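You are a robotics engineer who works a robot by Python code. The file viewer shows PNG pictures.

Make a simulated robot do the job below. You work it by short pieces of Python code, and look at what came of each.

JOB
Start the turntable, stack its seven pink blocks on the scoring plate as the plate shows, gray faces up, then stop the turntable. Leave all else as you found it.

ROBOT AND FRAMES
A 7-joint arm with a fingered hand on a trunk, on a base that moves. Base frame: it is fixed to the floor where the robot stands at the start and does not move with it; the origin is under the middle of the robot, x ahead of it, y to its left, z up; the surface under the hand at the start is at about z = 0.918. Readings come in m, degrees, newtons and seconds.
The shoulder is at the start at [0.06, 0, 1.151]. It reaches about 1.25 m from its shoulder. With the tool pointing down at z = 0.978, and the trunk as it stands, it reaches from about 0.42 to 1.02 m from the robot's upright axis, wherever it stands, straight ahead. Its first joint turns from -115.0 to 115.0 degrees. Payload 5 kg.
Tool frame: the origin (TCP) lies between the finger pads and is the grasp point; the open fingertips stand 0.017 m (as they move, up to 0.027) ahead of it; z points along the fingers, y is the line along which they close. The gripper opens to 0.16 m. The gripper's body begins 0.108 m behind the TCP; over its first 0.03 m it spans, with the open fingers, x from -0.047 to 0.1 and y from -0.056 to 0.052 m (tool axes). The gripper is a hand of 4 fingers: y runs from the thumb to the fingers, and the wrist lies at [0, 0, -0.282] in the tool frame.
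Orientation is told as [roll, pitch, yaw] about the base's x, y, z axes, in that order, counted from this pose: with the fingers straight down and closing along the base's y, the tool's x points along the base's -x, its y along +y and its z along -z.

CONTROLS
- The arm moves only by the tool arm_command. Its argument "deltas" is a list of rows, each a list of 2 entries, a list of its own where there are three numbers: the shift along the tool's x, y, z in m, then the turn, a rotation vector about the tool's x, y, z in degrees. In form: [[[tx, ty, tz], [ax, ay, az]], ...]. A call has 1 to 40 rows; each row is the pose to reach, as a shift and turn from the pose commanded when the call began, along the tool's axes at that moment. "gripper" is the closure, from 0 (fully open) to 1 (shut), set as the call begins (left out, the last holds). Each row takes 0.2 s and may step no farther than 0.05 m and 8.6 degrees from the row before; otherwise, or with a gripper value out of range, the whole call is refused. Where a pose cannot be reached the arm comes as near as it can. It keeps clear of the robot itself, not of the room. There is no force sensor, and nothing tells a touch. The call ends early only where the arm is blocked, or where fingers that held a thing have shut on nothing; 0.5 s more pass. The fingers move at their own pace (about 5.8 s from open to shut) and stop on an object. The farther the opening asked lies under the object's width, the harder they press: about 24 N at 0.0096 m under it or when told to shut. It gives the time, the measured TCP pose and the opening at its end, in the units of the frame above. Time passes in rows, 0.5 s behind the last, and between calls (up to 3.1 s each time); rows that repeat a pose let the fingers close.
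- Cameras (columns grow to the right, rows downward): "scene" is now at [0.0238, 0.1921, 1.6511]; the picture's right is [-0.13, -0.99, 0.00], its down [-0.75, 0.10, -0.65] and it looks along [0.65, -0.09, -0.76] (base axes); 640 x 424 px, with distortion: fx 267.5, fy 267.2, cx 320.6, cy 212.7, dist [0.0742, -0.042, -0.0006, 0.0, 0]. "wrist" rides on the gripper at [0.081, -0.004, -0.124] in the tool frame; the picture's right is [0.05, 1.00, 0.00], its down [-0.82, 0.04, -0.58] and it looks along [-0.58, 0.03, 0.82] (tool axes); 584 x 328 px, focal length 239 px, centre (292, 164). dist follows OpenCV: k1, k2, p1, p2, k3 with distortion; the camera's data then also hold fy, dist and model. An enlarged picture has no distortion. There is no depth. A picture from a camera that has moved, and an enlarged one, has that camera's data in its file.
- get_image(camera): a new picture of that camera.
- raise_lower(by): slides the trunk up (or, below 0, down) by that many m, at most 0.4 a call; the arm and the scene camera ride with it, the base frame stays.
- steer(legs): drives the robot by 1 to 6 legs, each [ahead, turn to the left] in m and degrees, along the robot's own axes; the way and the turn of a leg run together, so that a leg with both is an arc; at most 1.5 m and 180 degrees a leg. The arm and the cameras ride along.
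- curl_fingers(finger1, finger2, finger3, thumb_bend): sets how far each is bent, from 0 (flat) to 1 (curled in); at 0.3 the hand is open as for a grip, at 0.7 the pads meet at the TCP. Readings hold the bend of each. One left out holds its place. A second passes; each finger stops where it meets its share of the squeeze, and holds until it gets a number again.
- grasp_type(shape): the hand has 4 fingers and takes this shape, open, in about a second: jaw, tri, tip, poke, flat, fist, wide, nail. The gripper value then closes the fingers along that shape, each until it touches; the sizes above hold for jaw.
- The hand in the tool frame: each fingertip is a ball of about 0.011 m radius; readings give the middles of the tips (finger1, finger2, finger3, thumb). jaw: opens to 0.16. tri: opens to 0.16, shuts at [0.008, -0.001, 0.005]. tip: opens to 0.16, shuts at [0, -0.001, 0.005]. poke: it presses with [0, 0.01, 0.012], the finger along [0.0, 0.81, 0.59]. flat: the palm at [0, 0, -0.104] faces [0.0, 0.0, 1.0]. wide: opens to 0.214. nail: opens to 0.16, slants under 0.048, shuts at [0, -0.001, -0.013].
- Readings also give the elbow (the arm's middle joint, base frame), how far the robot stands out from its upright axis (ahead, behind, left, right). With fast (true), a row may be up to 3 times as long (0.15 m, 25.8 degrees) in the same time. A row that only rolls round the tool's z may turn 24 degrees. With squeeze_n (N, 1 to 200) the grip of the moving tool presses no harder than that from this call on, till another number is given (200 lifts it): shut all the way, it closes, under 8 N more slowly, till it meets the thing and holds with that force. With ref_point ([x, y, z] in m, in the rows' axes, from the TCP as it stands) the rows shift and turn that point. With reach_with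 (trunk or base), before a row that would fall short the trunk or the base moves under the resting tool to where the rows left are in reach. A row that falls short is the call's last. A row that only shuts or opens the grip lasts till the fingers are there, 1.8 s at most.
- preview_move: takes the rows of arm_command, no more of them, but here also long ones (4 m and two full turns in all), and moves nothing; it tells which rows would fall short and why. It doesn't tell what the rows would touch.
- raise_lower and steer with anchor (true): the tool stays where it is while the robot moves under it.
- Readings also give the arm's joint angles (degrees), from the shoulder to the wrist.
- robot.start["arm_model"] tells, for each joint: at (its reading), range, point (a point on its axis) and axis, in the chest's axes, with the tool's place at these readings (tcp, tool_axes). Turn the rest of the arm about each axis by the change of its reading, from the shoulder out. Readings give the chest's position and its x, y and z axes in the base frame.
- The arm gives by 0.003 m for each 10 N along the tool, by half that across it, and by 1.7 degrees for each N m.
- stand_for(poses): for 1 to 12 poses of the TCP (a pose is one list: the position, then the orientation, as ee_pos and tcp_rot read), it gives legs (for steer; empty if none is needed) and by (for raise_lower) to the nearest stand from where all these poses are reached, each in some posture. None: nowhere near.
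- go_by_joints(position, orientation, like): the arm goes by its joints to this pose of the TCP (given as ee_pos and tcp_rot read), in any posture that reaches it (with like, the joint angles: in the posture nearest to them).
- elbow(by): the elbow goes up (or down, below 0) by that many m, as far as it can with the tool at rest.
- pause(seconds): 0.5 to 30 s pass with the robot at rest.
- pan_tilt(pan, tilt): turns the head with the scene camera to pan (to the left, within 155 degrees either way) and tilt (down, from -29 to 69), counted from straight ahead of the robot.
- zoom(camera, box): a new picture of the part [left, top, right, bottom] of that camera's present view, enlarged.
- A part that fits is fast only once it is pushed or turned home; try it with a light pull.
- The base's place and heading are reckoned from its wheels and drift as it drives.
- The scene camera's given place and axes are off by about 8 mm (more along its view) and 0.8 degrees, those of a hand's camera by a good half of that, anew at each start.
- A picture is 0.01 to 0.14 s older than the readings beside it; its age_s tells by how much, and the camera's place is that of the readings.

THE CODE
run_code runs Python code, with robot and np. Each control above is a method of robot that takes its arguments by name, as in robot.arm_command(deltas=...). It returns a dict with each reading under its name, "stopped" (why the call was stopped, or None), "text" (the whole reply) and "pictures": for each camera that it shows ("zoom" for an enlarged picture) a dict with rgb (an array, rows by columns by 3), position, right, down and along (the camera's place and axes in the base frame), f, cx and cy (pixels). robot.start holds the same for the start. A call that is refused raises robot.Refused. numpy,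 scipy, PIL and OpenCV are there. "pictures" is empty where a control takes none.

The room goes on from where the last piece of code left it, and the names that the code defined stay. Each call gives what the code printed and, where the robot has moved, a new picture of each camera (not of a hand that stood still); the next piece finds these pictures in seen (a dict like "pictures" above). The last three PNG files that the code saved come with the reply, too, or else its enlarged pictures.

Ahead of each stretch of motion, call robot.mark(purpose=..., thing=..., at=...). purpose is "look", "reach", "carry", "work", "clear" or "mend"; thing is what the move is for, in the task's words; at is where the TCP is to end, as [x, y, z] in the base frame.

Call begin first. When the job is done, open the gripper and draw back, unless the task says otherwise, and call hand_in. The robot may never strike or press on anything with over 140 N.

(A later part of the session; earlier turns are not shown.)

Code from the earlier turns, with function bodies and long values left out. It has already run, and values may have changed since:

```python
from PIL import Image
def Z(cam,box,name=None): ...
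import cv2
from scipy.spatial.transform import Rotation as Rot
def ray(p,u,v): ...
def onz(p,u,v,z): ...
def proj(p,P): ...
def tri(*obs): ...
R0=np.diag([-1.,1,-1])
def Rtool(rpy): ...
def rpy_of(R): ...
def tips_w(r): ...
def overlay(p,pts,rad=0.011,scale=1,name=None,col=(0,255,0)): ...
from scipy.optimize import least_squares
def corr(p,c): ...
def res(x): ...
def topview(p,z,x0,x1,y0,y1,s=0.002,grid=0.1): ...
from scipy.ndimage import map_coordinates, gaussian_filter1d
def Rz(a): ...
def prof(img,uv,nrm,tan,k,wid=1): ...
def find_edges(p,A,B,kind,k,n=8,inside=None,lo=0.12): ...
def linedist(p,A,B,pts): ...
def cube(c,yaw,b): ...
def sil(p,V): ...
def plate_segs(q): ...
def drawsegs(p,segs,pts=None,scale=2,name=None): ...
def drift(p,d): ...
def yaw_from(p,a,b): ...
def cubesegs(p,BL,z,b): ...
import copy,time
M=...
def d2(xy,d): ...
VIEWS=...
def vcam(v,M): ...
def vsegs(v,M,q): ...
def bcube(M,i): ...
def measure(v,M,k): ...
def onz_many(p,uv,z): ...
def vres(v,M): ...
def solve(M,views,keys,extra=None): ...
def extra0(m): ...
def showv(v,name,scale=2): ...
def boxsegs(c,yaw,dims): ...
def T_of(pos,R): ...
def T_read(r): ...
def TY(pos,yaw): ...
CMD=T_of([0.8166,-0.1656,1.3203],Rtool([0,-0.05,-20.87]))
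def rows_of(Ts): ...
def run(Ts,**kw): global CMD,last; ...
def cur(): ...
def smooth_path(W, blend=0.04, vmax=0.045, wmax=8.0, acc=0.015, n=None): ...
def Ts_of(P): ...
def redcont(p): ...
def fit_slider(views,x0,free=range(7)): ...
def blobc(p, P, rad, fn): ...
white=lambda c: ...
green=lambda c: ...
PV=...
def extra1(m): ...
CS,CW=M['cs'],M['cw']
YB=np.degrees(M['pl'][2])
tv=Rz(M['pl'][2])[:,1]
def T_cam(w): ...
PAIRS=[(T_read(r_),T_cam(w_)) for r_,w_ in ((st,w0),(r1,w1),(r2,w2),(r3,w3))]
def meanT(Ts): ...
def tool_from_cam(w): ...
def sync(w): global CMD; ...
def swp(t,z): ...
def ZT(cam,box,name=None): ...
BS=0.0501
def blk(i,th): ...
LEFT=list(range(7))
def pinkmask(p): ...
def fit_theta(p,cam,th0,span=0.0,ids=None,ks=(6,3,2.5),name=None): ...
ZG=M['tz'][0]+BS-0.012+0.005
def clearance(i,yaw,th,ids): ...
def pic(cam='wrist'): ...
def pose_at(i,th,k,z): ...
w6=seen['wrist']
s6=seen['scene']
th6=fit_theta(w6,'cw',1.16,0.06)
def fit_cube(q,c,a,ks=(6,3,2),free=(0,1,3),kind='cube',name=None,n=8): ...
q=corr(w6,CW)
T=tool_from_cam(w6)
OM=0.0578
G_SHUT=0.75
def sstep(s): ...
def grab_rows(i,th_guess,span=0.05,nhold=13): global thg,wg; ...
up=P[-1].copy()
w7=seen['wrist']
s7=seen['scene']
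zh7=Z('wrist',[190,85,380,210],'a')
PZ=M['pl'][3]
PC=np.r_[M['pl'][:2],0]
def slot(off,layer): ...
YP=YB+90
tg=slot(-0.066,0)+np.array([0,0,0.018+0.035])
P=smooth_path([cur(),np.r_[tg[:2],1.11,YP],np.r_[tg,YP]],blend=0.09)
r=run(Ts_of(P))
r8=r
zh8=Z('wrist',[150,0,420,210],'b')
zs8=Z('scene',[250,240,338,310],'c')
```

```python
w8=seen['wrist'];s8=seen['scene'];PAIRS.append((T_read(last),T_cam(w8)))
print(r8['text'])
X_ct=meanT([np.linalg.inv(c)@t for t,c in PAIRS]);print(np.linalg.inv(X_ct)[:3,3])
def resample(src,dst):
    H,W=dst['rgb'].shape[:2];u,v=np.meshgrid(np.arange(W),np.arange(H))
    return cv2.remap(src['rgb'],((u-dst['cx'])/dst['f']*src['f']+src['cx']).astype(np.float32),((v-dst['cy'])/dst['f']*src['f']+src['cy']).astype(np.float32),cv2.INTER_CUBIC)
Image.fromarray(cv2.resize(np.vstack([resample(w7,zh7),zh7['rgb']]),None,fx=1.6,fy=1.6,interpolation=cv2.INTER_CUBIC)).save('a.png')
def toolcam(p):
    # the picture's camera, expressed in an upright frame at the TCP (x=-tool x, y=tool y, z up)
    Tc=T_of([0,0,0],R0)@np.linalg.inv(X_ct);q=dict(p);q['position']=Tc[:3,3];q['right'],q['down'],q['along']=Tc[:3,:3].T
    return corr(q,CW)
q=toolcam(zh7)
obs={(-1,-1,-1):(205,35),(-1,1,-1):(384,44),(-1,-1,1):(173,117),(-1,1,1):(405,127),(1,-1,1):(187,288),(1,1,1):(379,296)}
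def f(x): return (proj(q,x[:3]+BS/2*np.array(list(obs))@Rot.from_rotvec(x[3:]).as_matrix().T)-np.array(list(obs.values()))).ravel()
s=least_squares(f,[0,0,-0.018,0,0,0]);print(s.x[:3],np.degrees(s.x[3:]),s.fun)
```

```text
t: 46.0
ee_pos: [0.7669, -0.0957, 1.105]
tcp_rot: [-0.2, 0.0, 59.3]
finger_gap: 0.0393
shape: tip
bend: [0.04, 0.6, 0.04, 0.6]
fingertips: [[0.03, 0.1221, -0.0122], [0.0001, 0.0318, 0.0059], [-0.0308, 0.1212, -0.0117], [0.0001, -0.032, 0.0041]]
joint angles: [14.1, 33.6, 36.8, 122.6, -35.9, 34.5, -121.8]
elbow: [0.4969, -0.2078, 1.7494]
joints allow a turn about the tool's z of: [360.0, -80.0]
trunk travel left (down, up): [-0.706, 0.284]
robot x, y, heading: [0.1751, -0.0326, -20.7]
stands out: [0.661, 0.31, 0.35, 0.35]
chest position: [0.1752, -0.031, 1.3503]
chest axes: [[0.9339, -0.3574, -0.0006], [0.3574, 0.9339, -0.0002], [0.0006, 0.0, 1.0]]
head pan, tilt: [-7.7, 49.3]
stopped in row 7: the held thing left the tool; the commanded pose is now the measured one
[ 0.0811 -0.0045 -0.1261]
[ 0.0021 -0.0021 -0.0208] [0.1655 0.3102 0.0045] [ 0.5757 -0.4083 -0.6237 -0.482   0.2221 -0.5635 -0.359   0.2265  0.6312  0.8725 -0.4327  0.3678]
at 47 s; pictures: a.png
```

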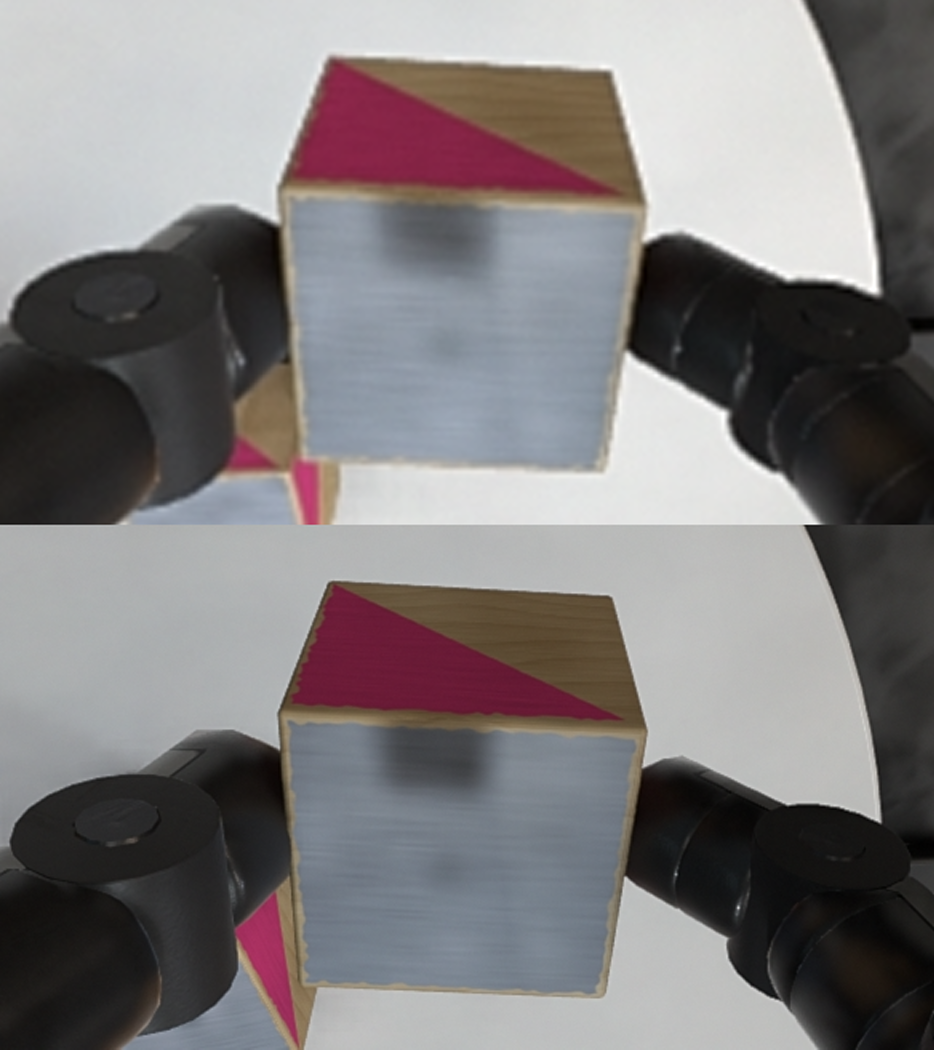

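```python
v8=dict(p=w8,cam='cw',id='cw8',pre=False,what='p');v8z=dict(p=zh8,cam='cw',id='cw8',pre=False,what='p');v8s=dict(p=zs8,cam='cs',id='cs8',pre=False,what='p')
for v in (v8,v8z,v8s):
    measure(v,M,5);print(len(vres(v,M)),np.round(vres(v,M)[::8]*0.4,1))
VIEWS+=[v8z,v8s]
sd=solve(M,VIEWS+PV,['cs','cw','dr','pl','tz','b','bl','rim','pts'],extra1)
for k in sd: print(k,M[k],sd[k])
def fit_corners(q,obs,x0,free=range(6)):
    free=list(free);x0=np.array(x0,float)
    def f(y):
        x=x0.copy();x[free]=y
        return (proj(q,x[:3]+BS/2*np.array(list(obs))@(Rot.from_rotvec([x[4],x[5],0]).as_matrix()@Rz(x[3])).T)-np.array(list(obs.values()))).ravel()
    s=least_squares(f,x0[free]);x0[free]=s.x;return x0,s.fun
q=corr(zh8,M['cw'])
print(fit_corners(q,{(-1,-1,1):(213,181),(-1,1,1):(278,174),(1,1,1):(284,233),(-1,1,-1):(282,152),(-1,-1,-1):(225,158)},[0.83,-0.04,0.943,1.15,0,0],range(4)))
q=corr(zs8,M['cs'])
print(fit_corners(q,{(1,1,1):(272,98),(-1,1,1):(352,89),(1,-1,1):(268,33),(-1,1,-1):(355,130),(1,1,-1):(279,139)},[0.83,-0.04,0.943,1.15,0,0],(0,1,3)))
Image.fromarray(cv2.resize(s7['rgb'][120:240,210:370],None,fx=6,fy=6,interpolation=cv2.INTER_CUBIC)).save('a.png')
Image.fromarray(cv2.resize(np.vstack([w7['rgb'],w8['rgb']]),None,fx=2,fy=2,interpolation=cv2.INTER_CUBIC)).save('b.png')
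```

```text
75 [-0.1 -0.6 -0.   0.7 -0.  -0.7  0.   0.7 -0.1  0.8]
78 [-0.2 -1.   0.1  1.1  0.1 -1.   0.1  1.   0.2 -1. ]
89 [-0.3  0.2  0.2  0.  -0.3  0.1  0.1 -0.  -0.3  0.2  0.2 -0.1]
cs [ 0.0031 -0.0045 -0.0082  0.0119  0.0208  0.0072] [0.001  0.0008 0.0012 0.0007 0.0009 0.001 ]
cw [ 0.0036 -0.0032 -0.0025  0.005   0.0002  0.0014] [0.0004 0.0006 0.0009 0.0007 0.0009 0.0011]
dr [-0.0032  0.0039 -0.0092] [0.0004 0.0005 0.0005]
pl [ 0.7446 -0.0234 -0.3876  0.9242  0.0538  0.0661] [0.0004 0.0004 0.0013 0.0011 0.0001 0.0001]
tz [0.9988] [0.0012]
b [0.0501] [0.0001]
bl [ 1.2888 -0.1634  2.0735  1.1584 -0.1722  1.763   1.0037 -0.1808  2.0834  1.1081 -0.3189  1.2856  1.2935 -0.4008  2.0308  1.139  -0.4534  2.1777  1.2892
 -0.0054  2.0225] [0.0007 0.0006 0.0129 0.0006 0.0005 0.0081 0.0005 0.0004 0.0087 0.0006 0.0005 0.0057 0.0008 0.0007 0.0145 0.0007 0.0007 0.0086 0.0008 0.0006 0.0141]
rim [ 1.2092 -0.2286  0.3047] [0.0007 0.0006 0.0004]
pts [0.9865 0.2701 0.9438 0.9949 0.2016 0.9416 0.9442 0.2429 0.9428] [0.0006 0.0005 0.0011 0.0006 0.0004 0.0011 0.0005 0.0005 0.0011]
cs0 [-0.0001  0.      0.      0.      0.0002 -0.0002] [0.0003 0.0003 0.0003 0.0003 0.0003 0.0003]
cs1 [ 0.0003 -0.0001 -0.0002  0.0003 -0.0001  0.0004] [0.0003 0.0002 0.0003 0.0003 0.0003 0.0003]
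cs2 [-0.0002  0.      0.0002 -0.0001  0.      0.    ] [0.0003 0.0003 0.0003 0.0003 0.0003 0.0004]
cs3 [-0.      0.0001 -0.     -0.0002 -0.0001 -0.    ] [0.0003 0.0003 0.0003 0.0004 0.0003 0.0005]
cs8 [ 0.     -0.     -0.     -0.0001  0.0001 -0.0001] [0.0003 0.0003 0.0003 0.0003 0.0003 0.0004]
cw0 [ 0.0001  0.0005  0.0004 -0.0003  0.     -0.    ] [0.0002 0.0002 0.0002 0.0004 0.0004 0.0004]
cw1 [ 0.0001 -0.0005 -0.0003  0.0004 -0.0001  0.0001] [0.0002 0.0002 0.0002 0.0004 0.0004 0.0004]
cw2 [-0.0001  0.0001 -0.0001  0.      0.0002 -0.0001] [0.0003 0.0003 0.0003 0.0004 0.0004 0.0004]
cw3 [-0.0001 -0.0002  0.0002  0.0001 -0.     -0.0001] [0.0003 0.0003 0.0003 0.0005 0.0005 0.0005]
cw8 [-0.      0.0002 -0.0002 -0.0002 -0.0001  0.0001] [0.0003 0.0003 0.0003 0.0005 0.0005 0.0005]
(array([ 0.825 , -0.0657,  0.9406,  1.1691,  0.    ,  0.    ]), array([-0.1232, -0.4383,  0.1314,  1.5155,  1.3346, -0.9479, -0.669 ,  0.5812, -0.7348, -0.8393]))
(array([ 0.8243, -0.0654,  0.943 ,  1.1952,  0.    ,  0.    ]), array([ 0.6971,  0.009 , -0.8616, -0.0641,  0.22  ,  0.249 , -0.1864, -0.0474,  0.1298, -0.0962]))
at 47 s; pictures: a.png, b.png
```

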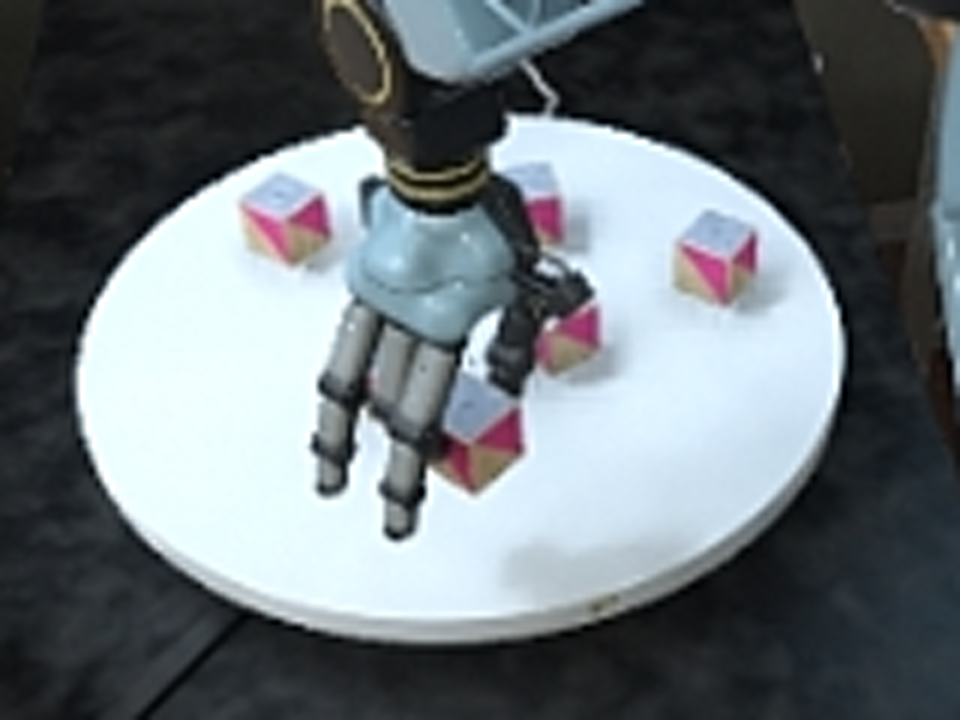

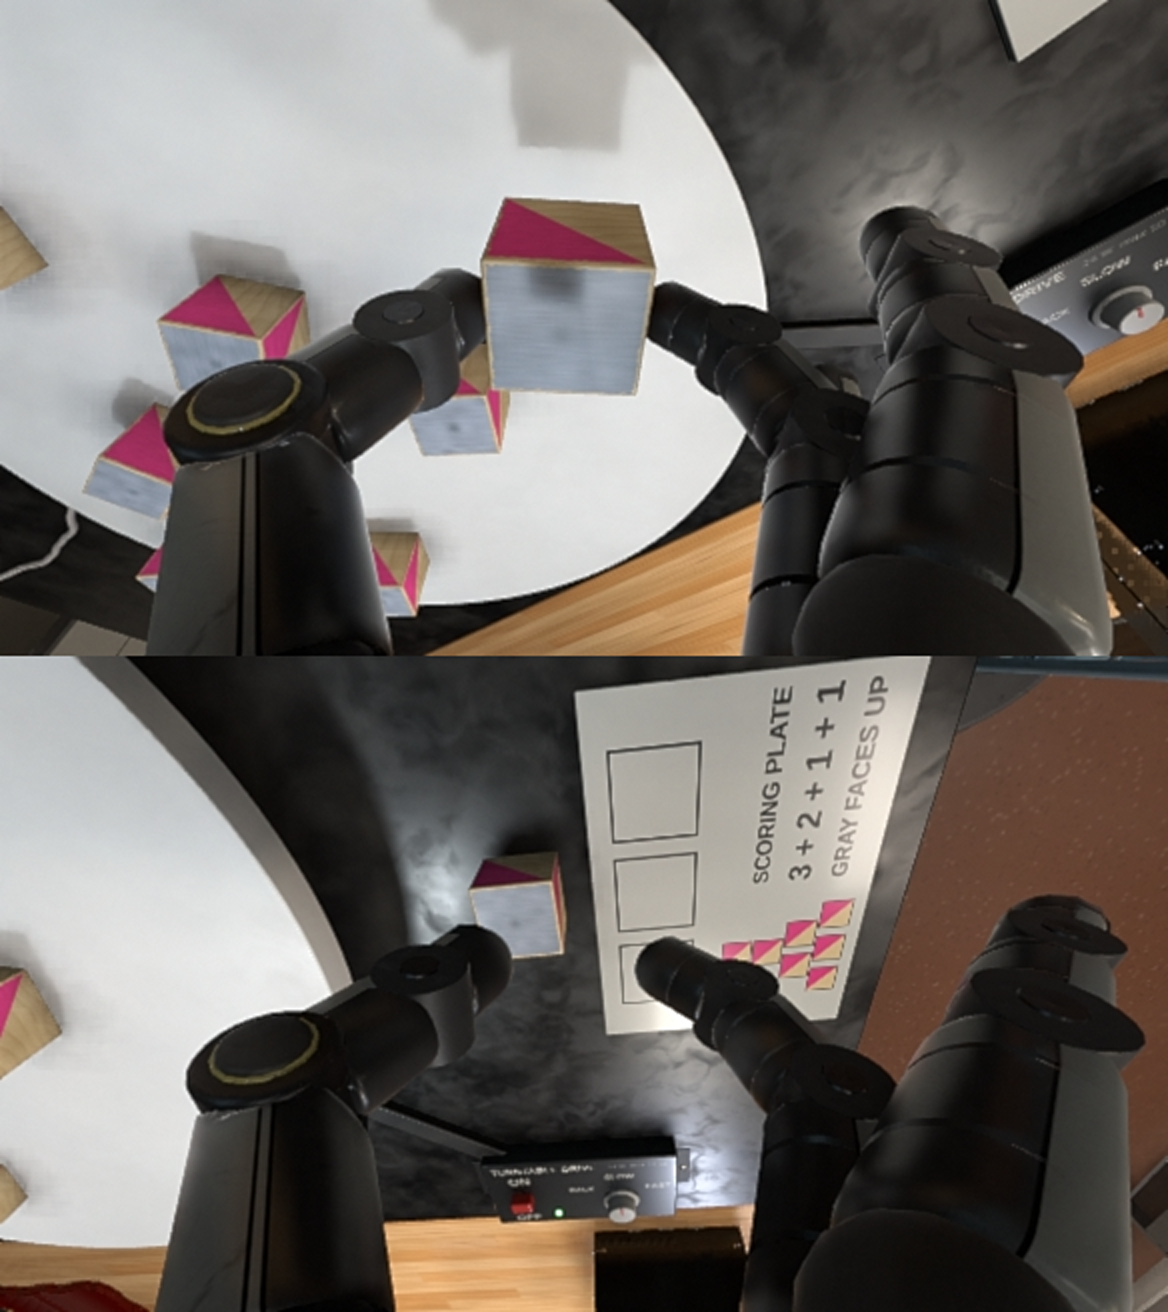

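```python
CS,CW=M['cs'],M['cw'];YB=np.degrees(M['pl'][2]);nv=Rz(M['pl'][2])[:,0];tv=Rz(M['pl'][2])[:,1];PZ=M['pl'][3];PC=np.r_[M['pl'][:2],0];YP=YB+90
LEFT.remove(6)
_fe=find_edges
def find_edges(p,A,B,kind,k,n=8,inside=None,lo=0.12):
    if kind!='any': return _fe(p,A,B,kind,k,n,inside,lo)
    img=p.get('_f')
    if img is None: img=p['rgb'].astype(np.float32); p['_f']=img
    ab=proj(p,np.array([A,B]));t=ab[1]-ab[0];L=np.linalg.norm(t)
    if L<8: return []
    t/=L;nr=np.array([-t[1],t[0]])
    if (proj(p,inside)[0]-ab[0])@nr>0: nr=-nr
    out=[];H,Wd=img.shape[:2]
    for uv in proj(p,A[None]+np.linspace(lo,1-lo,n)[:,None]*(B-A)[None]):
        if not(3<uv[0]<Wd-4 and 3<uv[1]<H-4): continue
        s,c=prof(img,uv,nr,t,k);m=np.abs(s)<=k
        g=np.linalg.norm(gaussian_filter1d(c,2.5,axis=0,order=1),axis=1)*4;ch=(c[:,0]-c[:,2])/(c.mean(1)+25)
        cand=[i for i in range(11,len(s)-11) if m[i] and g[i]>=g[i-1] and g[i]>g[i+1] and g[i]>6 and ch[i-10:i].max()-ch[i+10]>0.06 and ch[i+10]<0.2 and ch[i-10:i].max()>0.07]
        if not cand: continue
        i=max(cand,key=lambda i:g[i]*np.exp(-0.5*(s[i]/k)**2))
        den=g[i-1]-2*g[i]+g[i+1];out.append(uv+(s[i]+0.25*(0.5*(g[i-1]-g[i+1])/den if den<0 else 0))*nr)
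    return out
print(fit_cube(toolcam(zh7),np.array([0,0,-0.018]),0.0,ks=(18,8,3,2),free=range(6),kind='any',n=12))
xb,n_,e_=fit_cube(corr(zh8,CW),np.array([0.8245,-0.0655,0.943]),1.18,kind='any',ks=(4,2));print(xb,n_,e_)
robot.mark(purpose='mend',thing='dropped pink block',at=[float(xb[0]),float(xb[1]),0.953])
r=robot.grasp_type(shape='jaw')
sync(w8)
P=smooth_path([cur(),np.r_[xb[:2],1.06,YP],np.r_[xb[:2],1.008,YP]],blend=0.05,n=11)
r=run(Ts_of(P),gripper=0.44);print(r['fingertips'])
z9=Z('wrist',[190,60,390,200])
x9=fit_cube(corr(z9,CW),xb[:3],xb[3],kind='any',ks=(10,4,2),n=12,name='a');print(x9)
print(fit_cube(corr(z9,CW),xb[:3],xb[3],kind='any',ks=(10,4,2),n=12,free=(0,1,2,3)))
T=tool_from_cam(z9);print(T[:3,3],rpy_of(T[:3,:3]))
```

```text
(array([ 0.0026, -0.0025, -0.0215, -0.0028, -0.0042,  0.0059,  0.0501]), 63, 0.13789550451428464)
[ 0.824  -0.0662  0.943   1.1879  0.      0.      0.0501] 41 0.07753581973559803
t 51.6 pos [0.8258, -0.0668, 1.0093] rot [-0.3, 0.3, 67.9] err mm [ 1.8 -0.6  1.3] gap 0.0895 stopped None J [4.5, 46.6, 30.5, 113.9, -45.3, 31.7, -120.8]
[[0.0305, 0.0542, 0.0073], [0.0, 0.0551, 0.006], [-0.0302, 0.0546, 0.0058], [0.0005, -0.0573, 0.0038]]
(array([ 0.8254, -0.0663,  0.943 ,  1.1928,  0.    ,  0.    ,  0.0501]), 67, 0.14311136276692304)
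(array([ 0.8254, -0.0661,  0.9427,  1.1926,  0.    ,  0.    ,  0.0501]), 68, 0.11036841460901314)
[ 0.8254 -0.0666  1.0082] [-0.2524  0.1287 67.934 ]
at 52 s; pictures: scene, wrist, a.png
```

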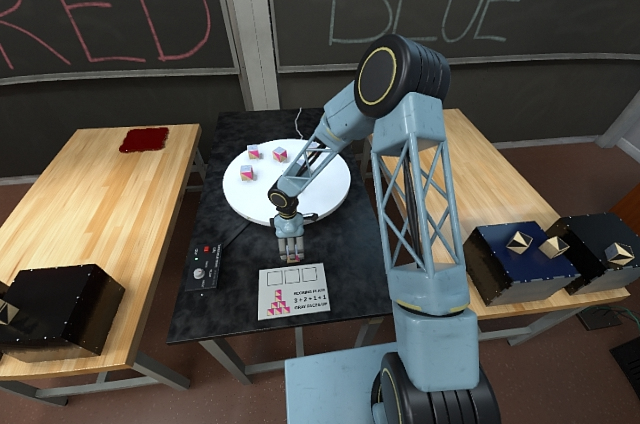

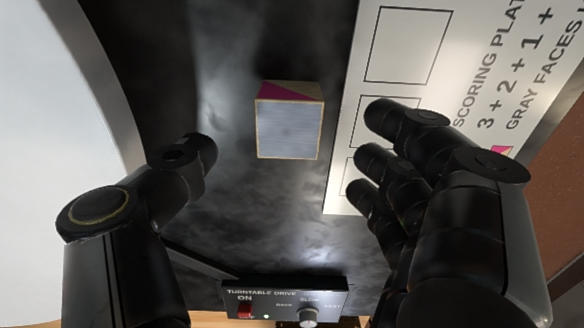

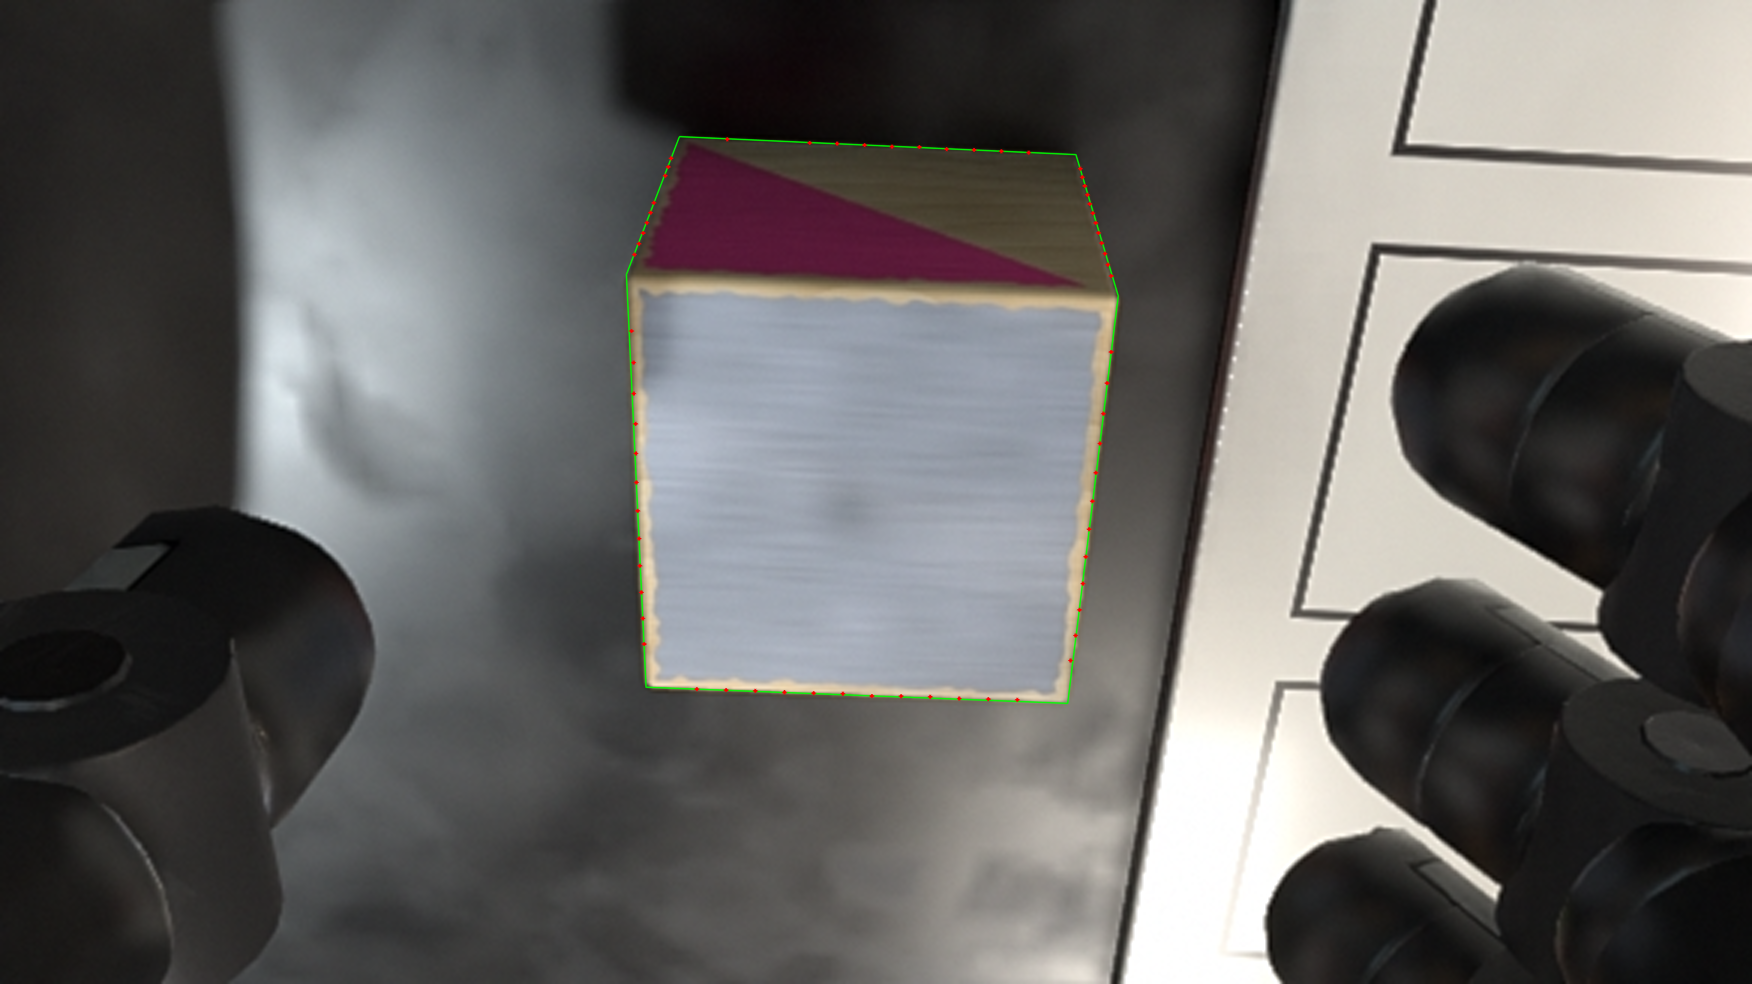

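```python
PAIRS.append((T_read(last),T_cam(z9)));sync(z9)
DG=0.010
yaw=np.degrees(x9[0][3]);gp=x9[0][:3]+Rtool([0,0,yaw])[:,1]*0.001+[0,0,DG]
robot.mark(purpose='mend',thing='dropped pink block',at=[float(a) for a in gp])
r=run(Ts_of(smooth_path([cur(),np.r_[gp,yaw]],acc=0.012)))
r=run([CMD.copy()]*3,gripper=1.0);print(r['fingertips'],r['bend'])
def inhand(name=None,guess=(0,-0.001,-0.010)):
    z=Z('wrist',[190,85,390,215]);x,n_,e_=fit_cube(toolcam(z),np.array(guess),0.0,ks=(20,10,4,2),free=range(6),kind='any',n=12,name=name)
    print('in hand mm',x[:3]*1e3,'yaw,rx,ry',np.degrees(x[3:6]),n_,round(e_,2));return x,z
xh,zh=inhand('a')
T=tool_from_cam(zh);print(T[:3,3],rpy_of(T[:3,:3]))
```

```text
t 54.0 pos [0.8242, -0.063, 0.9542] rot [0.2, -0.3, 68.0] err mm [-0.3  2.9  1.2] gap 0.0896 stopped None J [1.8, 51.6, 26.7, 112.7, -48.6, 27.5, -118.2]
t 57.0 pos [0.8242, -0.0632, 0.9539] rot [0.1, -0.3, 68.0] err mm [-0.3  2.7  0.9] gap 0.0439 stopped None J [1.8, 51.6, 26.6, 112.7, -48.6, 27.4, -118.1]
[[0.0294, 0.0306, 0.0059], [-0.0002, 0.0338, 0.006], [-0.0299, 0.0307, 0.0058], [0.0001, -0.035, 0.0041]] [0.6, 0.59, 0.61, 0.58]
in hand mm [ -1.3382  -0.9262 -10.1954] yaw,rx,ry [ 1.2907 -1.2335  0.1578] 44 0.13
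[ 0.8241 -0.0647  0.953 ] [ 0.2491 -0.2728 67.9357]
at 58 s; pictures: scene, wrist, a.png
```

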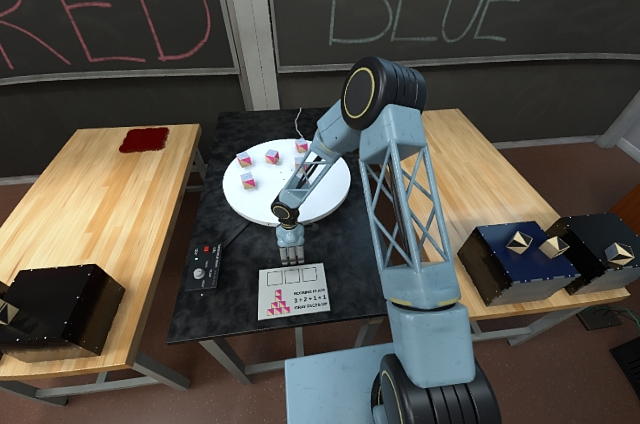

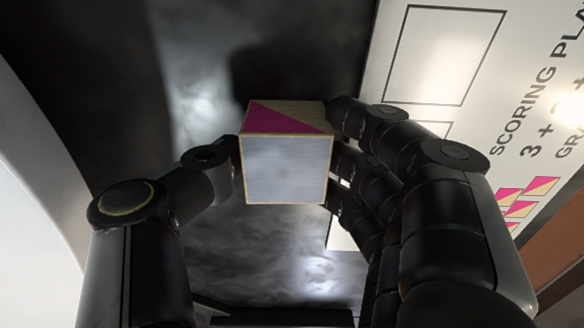

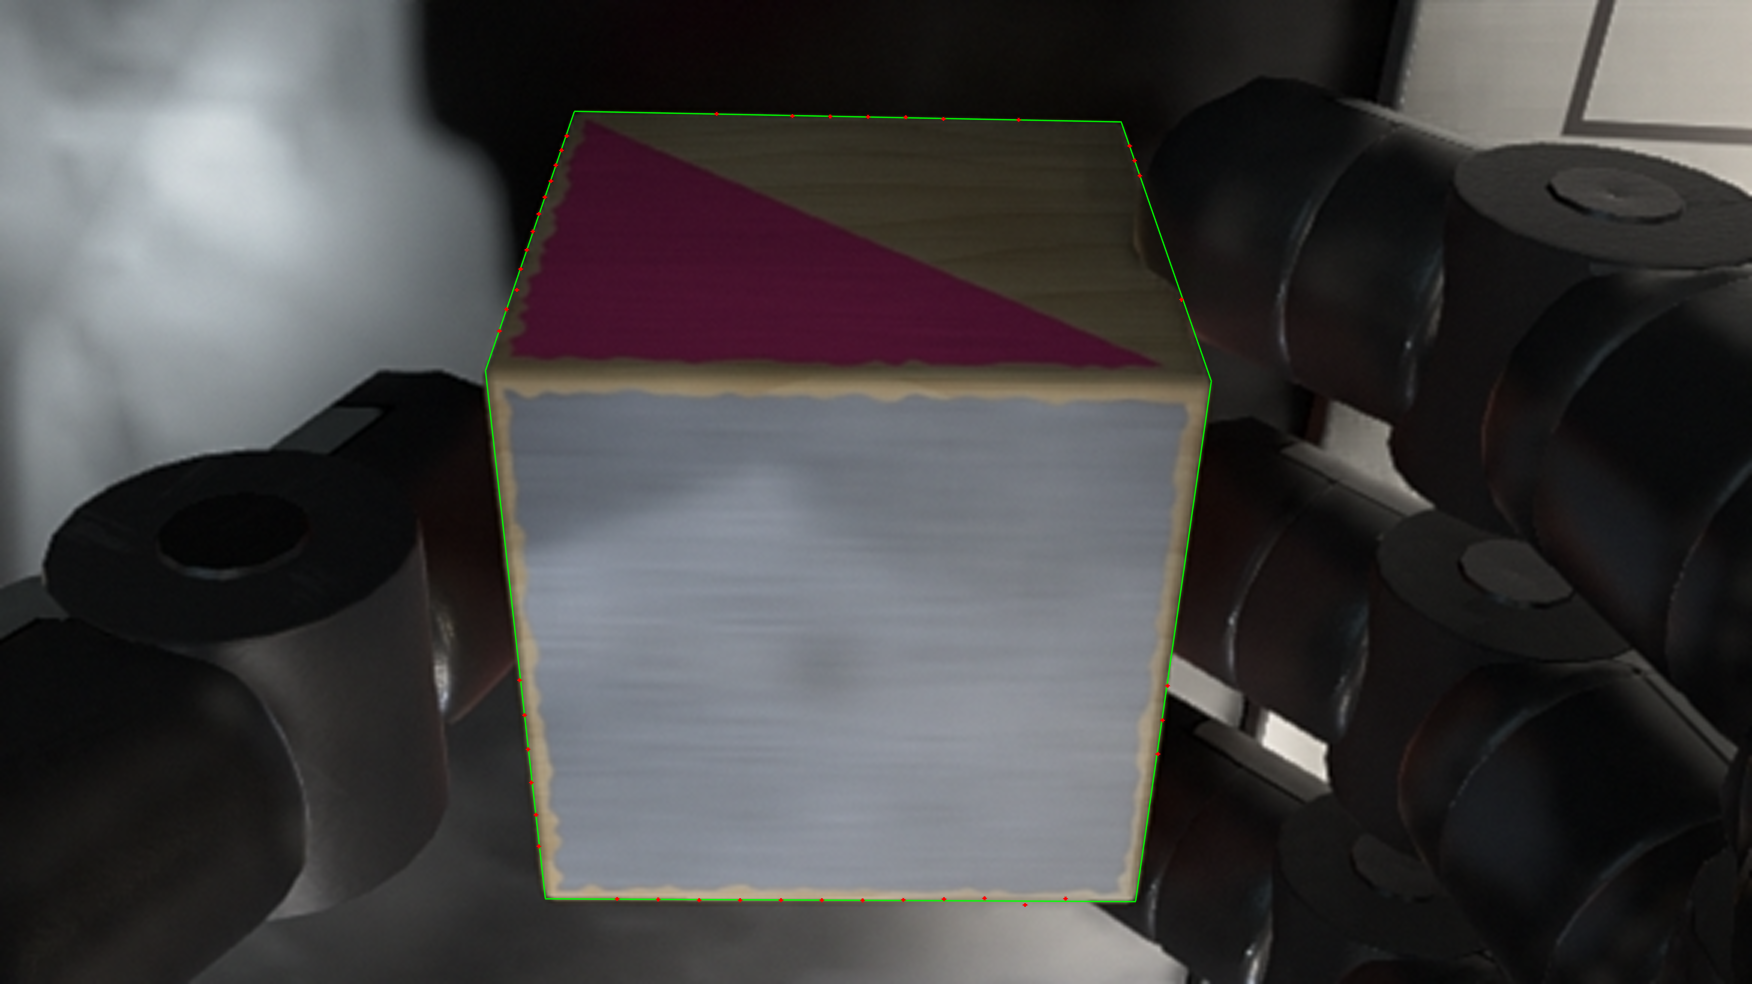

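```python
def T_blk(x): return T_of(x[:3],Rot.from_rotvec([x[4],x[5],0]).as_matrix()@Rz(x[3]))
def H_of(xh): return np.linalg.inv(T_of([0,0,0],R0))@T_blk(xh)   # block in tool frame
def carry_Ts(xh,W,**kw):
    H=H_of(xh);B0=CMD@H;yaw=np.arctan2(B0[1,0],B0[0,0]);tilt=Rot.from_matrix(B0[:3,:3]@Rz(-yaw)).as_rotvec()
    P=smooth_path([np.r_[B0[:3,3],np.degrees(yaw)]]+list(W),**kw);n=len(P)
    return [T_of(p[:3],Rot.from_rotvec(tilt*(1-sstep((j+1)/max(1,n*0.6)))).as_matrix()@Rz(np.radians(p[3])))@np.linalg.inv(H) for j,p in enumerate(P)]
def blk_now(xh):
    B=CMD@H_of(xh);return np.r_[B[:3,3],np.degrees(np.arctan2(B[1,0],B[0,0]))]
def fit_plate(p,skip=(),free=(0,1,2),name=None):
    v=dict(p=p,cam='cw',id='tmp',pre=False,what='p',skip=skip);m=dict(M);m['pl']=M['pl'].copy();free=list(free)
    for k in (4,2):
        measure(v,m,k)
        def f(y): mm=dict(m);mm['pl']=m['pl'].copy();mm['pl'][free]=y;return vres(v,mm)
        s=least_squares(f,m['pl'][free],loss='cauchy',x_scale=0.001);m['pl'][free]=s.x
    d=np.r_[m['pl'][:2]-M['pl'][:2],0]
    print('plate seen off n,t,z mm',round(d@nv*1e3,2),round(d@tv*1e3,2),round((m['pl'][3]-M['pl'][3])*1e3,2),'yaw',round(np.degrees(m['pl'][2]-M['pl'][2]),2),len(s.fun),round(np.median(np.abs(s.fun))*0.4,2))
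    if name: drawsegs(vcam(v,m),plate_segs(np.r_[m['pl'],0,0,0,0]),np.concatenate([o[2] for o in v['ob']]),name=name)
    return d
def report(xh,zh,sl):
    B=tool_from_cam(zh)@H_of(xh);d=B[:3,3]-sl
    print('block off slot n,t,z mm',round(d@nv*1e3,2),round(d@tv*1e3,2),round(d[2]*1e3,2),'yaw',round((np.degrees(np.arctan2(B[1,0],B[0,0]))-YB+45)%90-45,2),'tilt n,t',np.degrees([B[:3,2]@nv,B[:3,2]@tv]))
sync(zh);sl=slot(0,0);b0=blk_now(xh)
Ts=carry_Ts(xh,[b0+[0,0,0.04,0],np.r_[sl+[0,0,0.034],YP],np.r_[sl+[0,0,0.008],YP]],blend=0.022,vmax=0.025,acc=0.007)
robot.mark(purpose='carry',thing='first pink block',at=[float(a) for a in sl+[0,0,DG]])
r=run(Ts);print(len(Ts),r['fingertips'])
xh,zh=inhand('a');report(xh,zh,sl)
wp=pic();d=fit_plate(wp,name='b');d=fit_plate(wp,free=(0,1,2,3))
```

```text
t 60.4 pos [0.7446, -0.0238, 0.9683] rot [1.3, -0.3, 66.7] err mm [ 0.1 -1.9  0.8] gap 0.0436 stopped None J [-3.0, 45.9, 24.0, 123.8, -50.2, 21.5, -108.9]
10 [[0.0294, 0.0306, 0.0059], [-0.0002, 0.0338, 0.006], [-0.0299, 0.0307, 0.0058], [0.0001, -0.035, 0.0041]]
in hand mm [ -1.1807  -1.0321 -10.4089] yaw,rx,ry [ 1.1595 -1.2412  0.3117] 51 0.18
block off slot n,t,z mm 1.35 -2.07 8.81 yaw 0.05 tilt n,t [0.1179 0.0046]
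plate seen off n,t,z mm 0.96 0.2 0.0 yaw -0.01 30 0.31
plate seen off n,t,z mm 0.98 -0.16 0.97 yaw -0.03 30 0.06
at 62 s; pictures: scene, wrist, a.png, b.png
```

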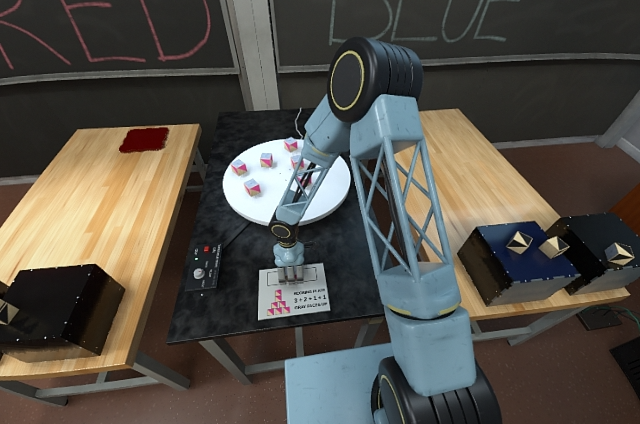

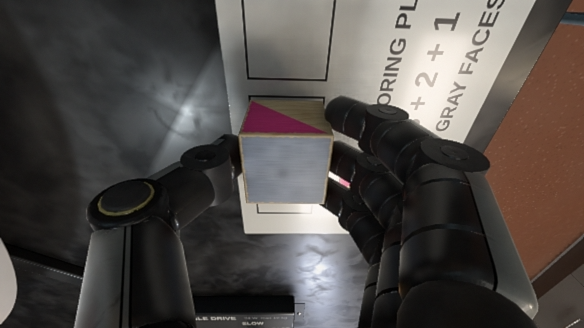

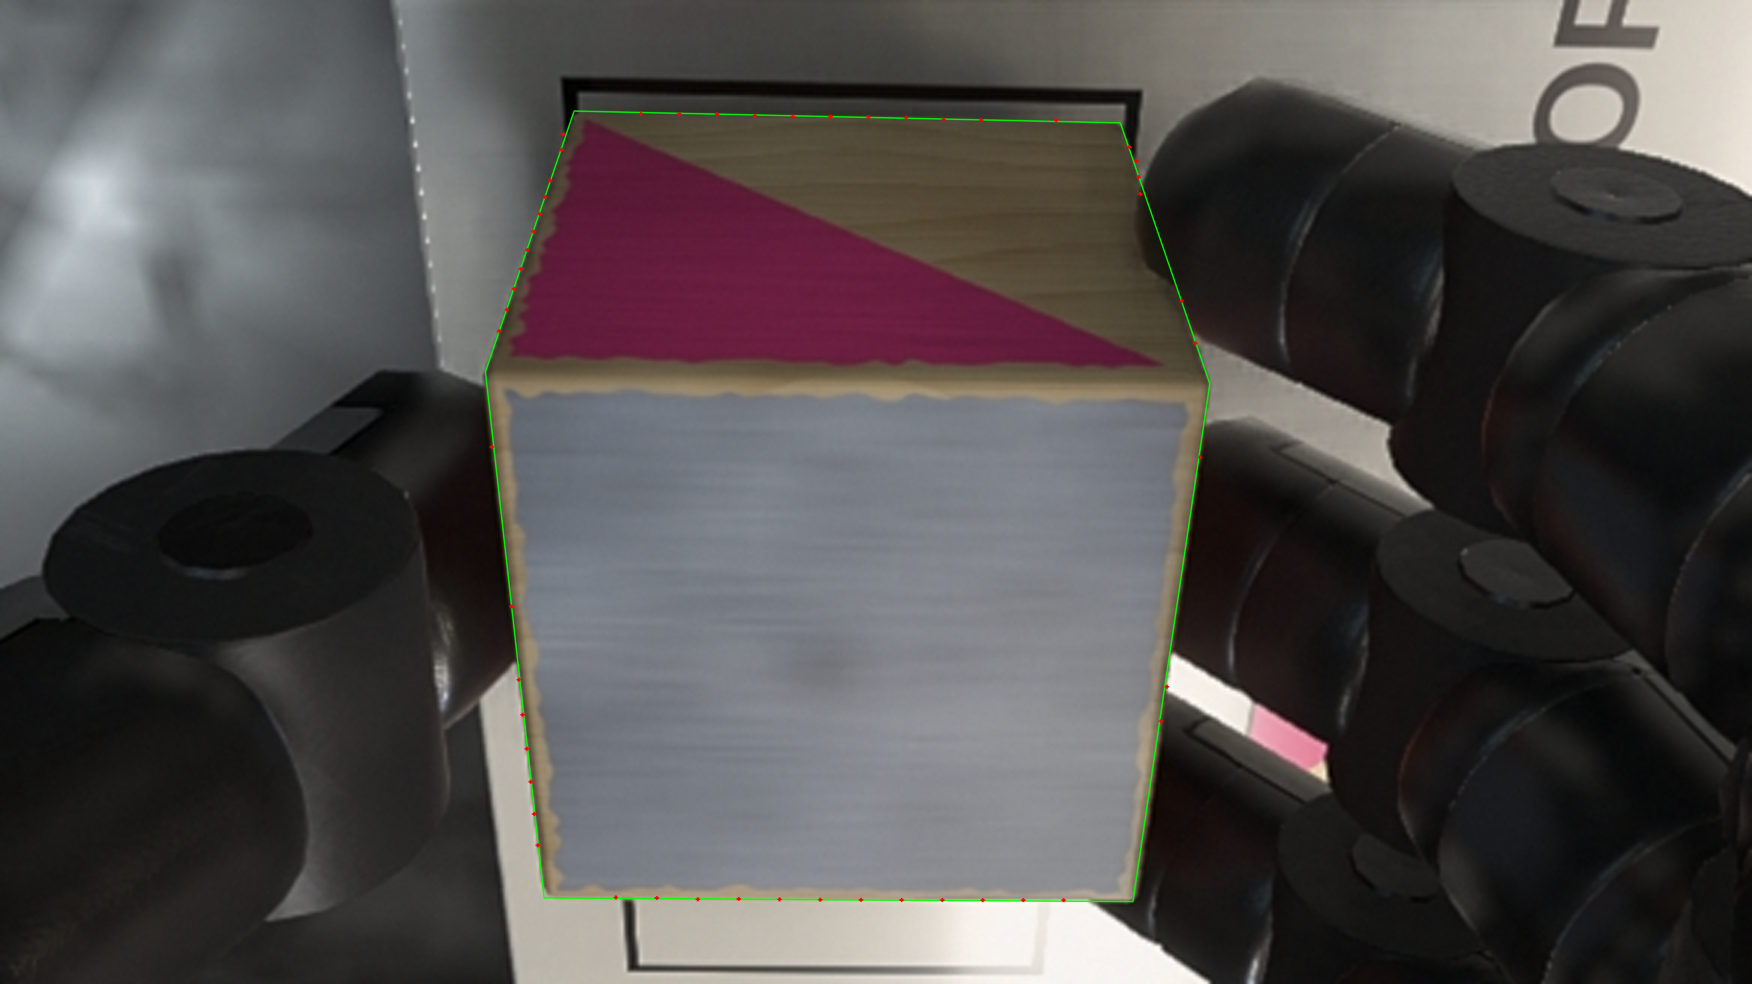

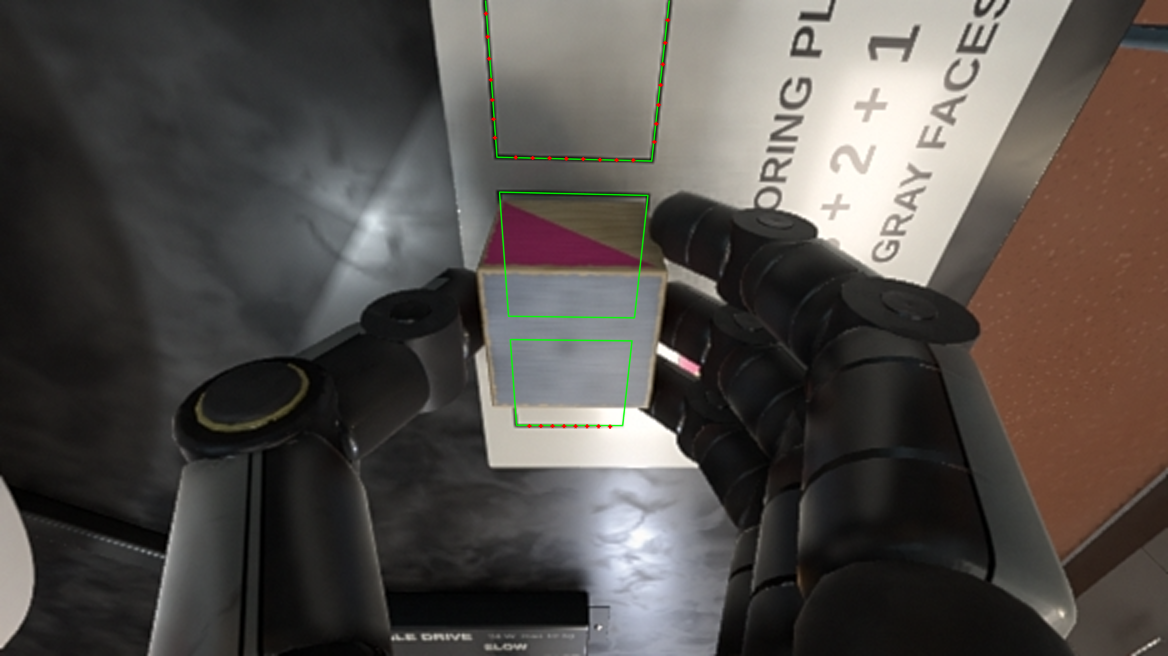

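```python
def set_down(xh,zh,sl,thing,press=0.0002):
    sync(zh)
    Ts=carry_Ts(xh,[np.r_[sl+[0,0,0.003],YP],np.r_[sl-[0,0,press],YP]],blend=0.002,vmax=0.005,acc=0.002)
    robot.mark(purpose='carry',thing=thing,at=[float(a) for a in Ts[-1][:3,3]])
    return run(Ts)
def let_go(thing):
    robot.mark(purpose='clear',thing=thing,at=[float(a) for a in CMD[:3,3]+[0,0,0.06]])
    return run([CMD.copy()],gripper=0.56)
sl1=sl+d+[0,0,0.001]
r=set_down(xh,zh,sl1,'first pink block')
xh,zh=inhand('a');report(xh,zh,sl1)
r=let_go('first pink block');print(r['fingertips'])
```

```text
t 63.9 pos [0.744, -0.0212, 0.9618] rot [0.8, -0.2, 66.7] err mm [-1.2  1.3  1.3] gap 0.0433 stopped None J [-4.6, 46.3, 22.6, 123.8, -51.3, 20.2, -107.3]
in hand mm [ -1.2593  -1.0233 -10.2554] yaw,rx,ry [ 1.4601 -0.9744  0.3242] 46 0.25
block off slot n,t,z mm -1.12 0.76 -0.07 yaw 0.43 tilt n,t [0.0274 0.0147]
t 65.9 pos [0.745, -0.0215, 0.9593] rot [0.7, -0.2, 66.7] err mm [-0.2  1.  -1.2] gap 0.0694 stopped None J [-5.0, 46.5, 22.2, 123.8, -51.5, 20.0, -107.0]
[[0.0297, 0.0446, 0.0065], [-0.0004, 0.0444, 0.0072], [-0.0302, 0.0459, 0.0061], [0.0002, -0.0484, 0.0047]]
at 66 s; pictures: scene, wrist, a.png
```

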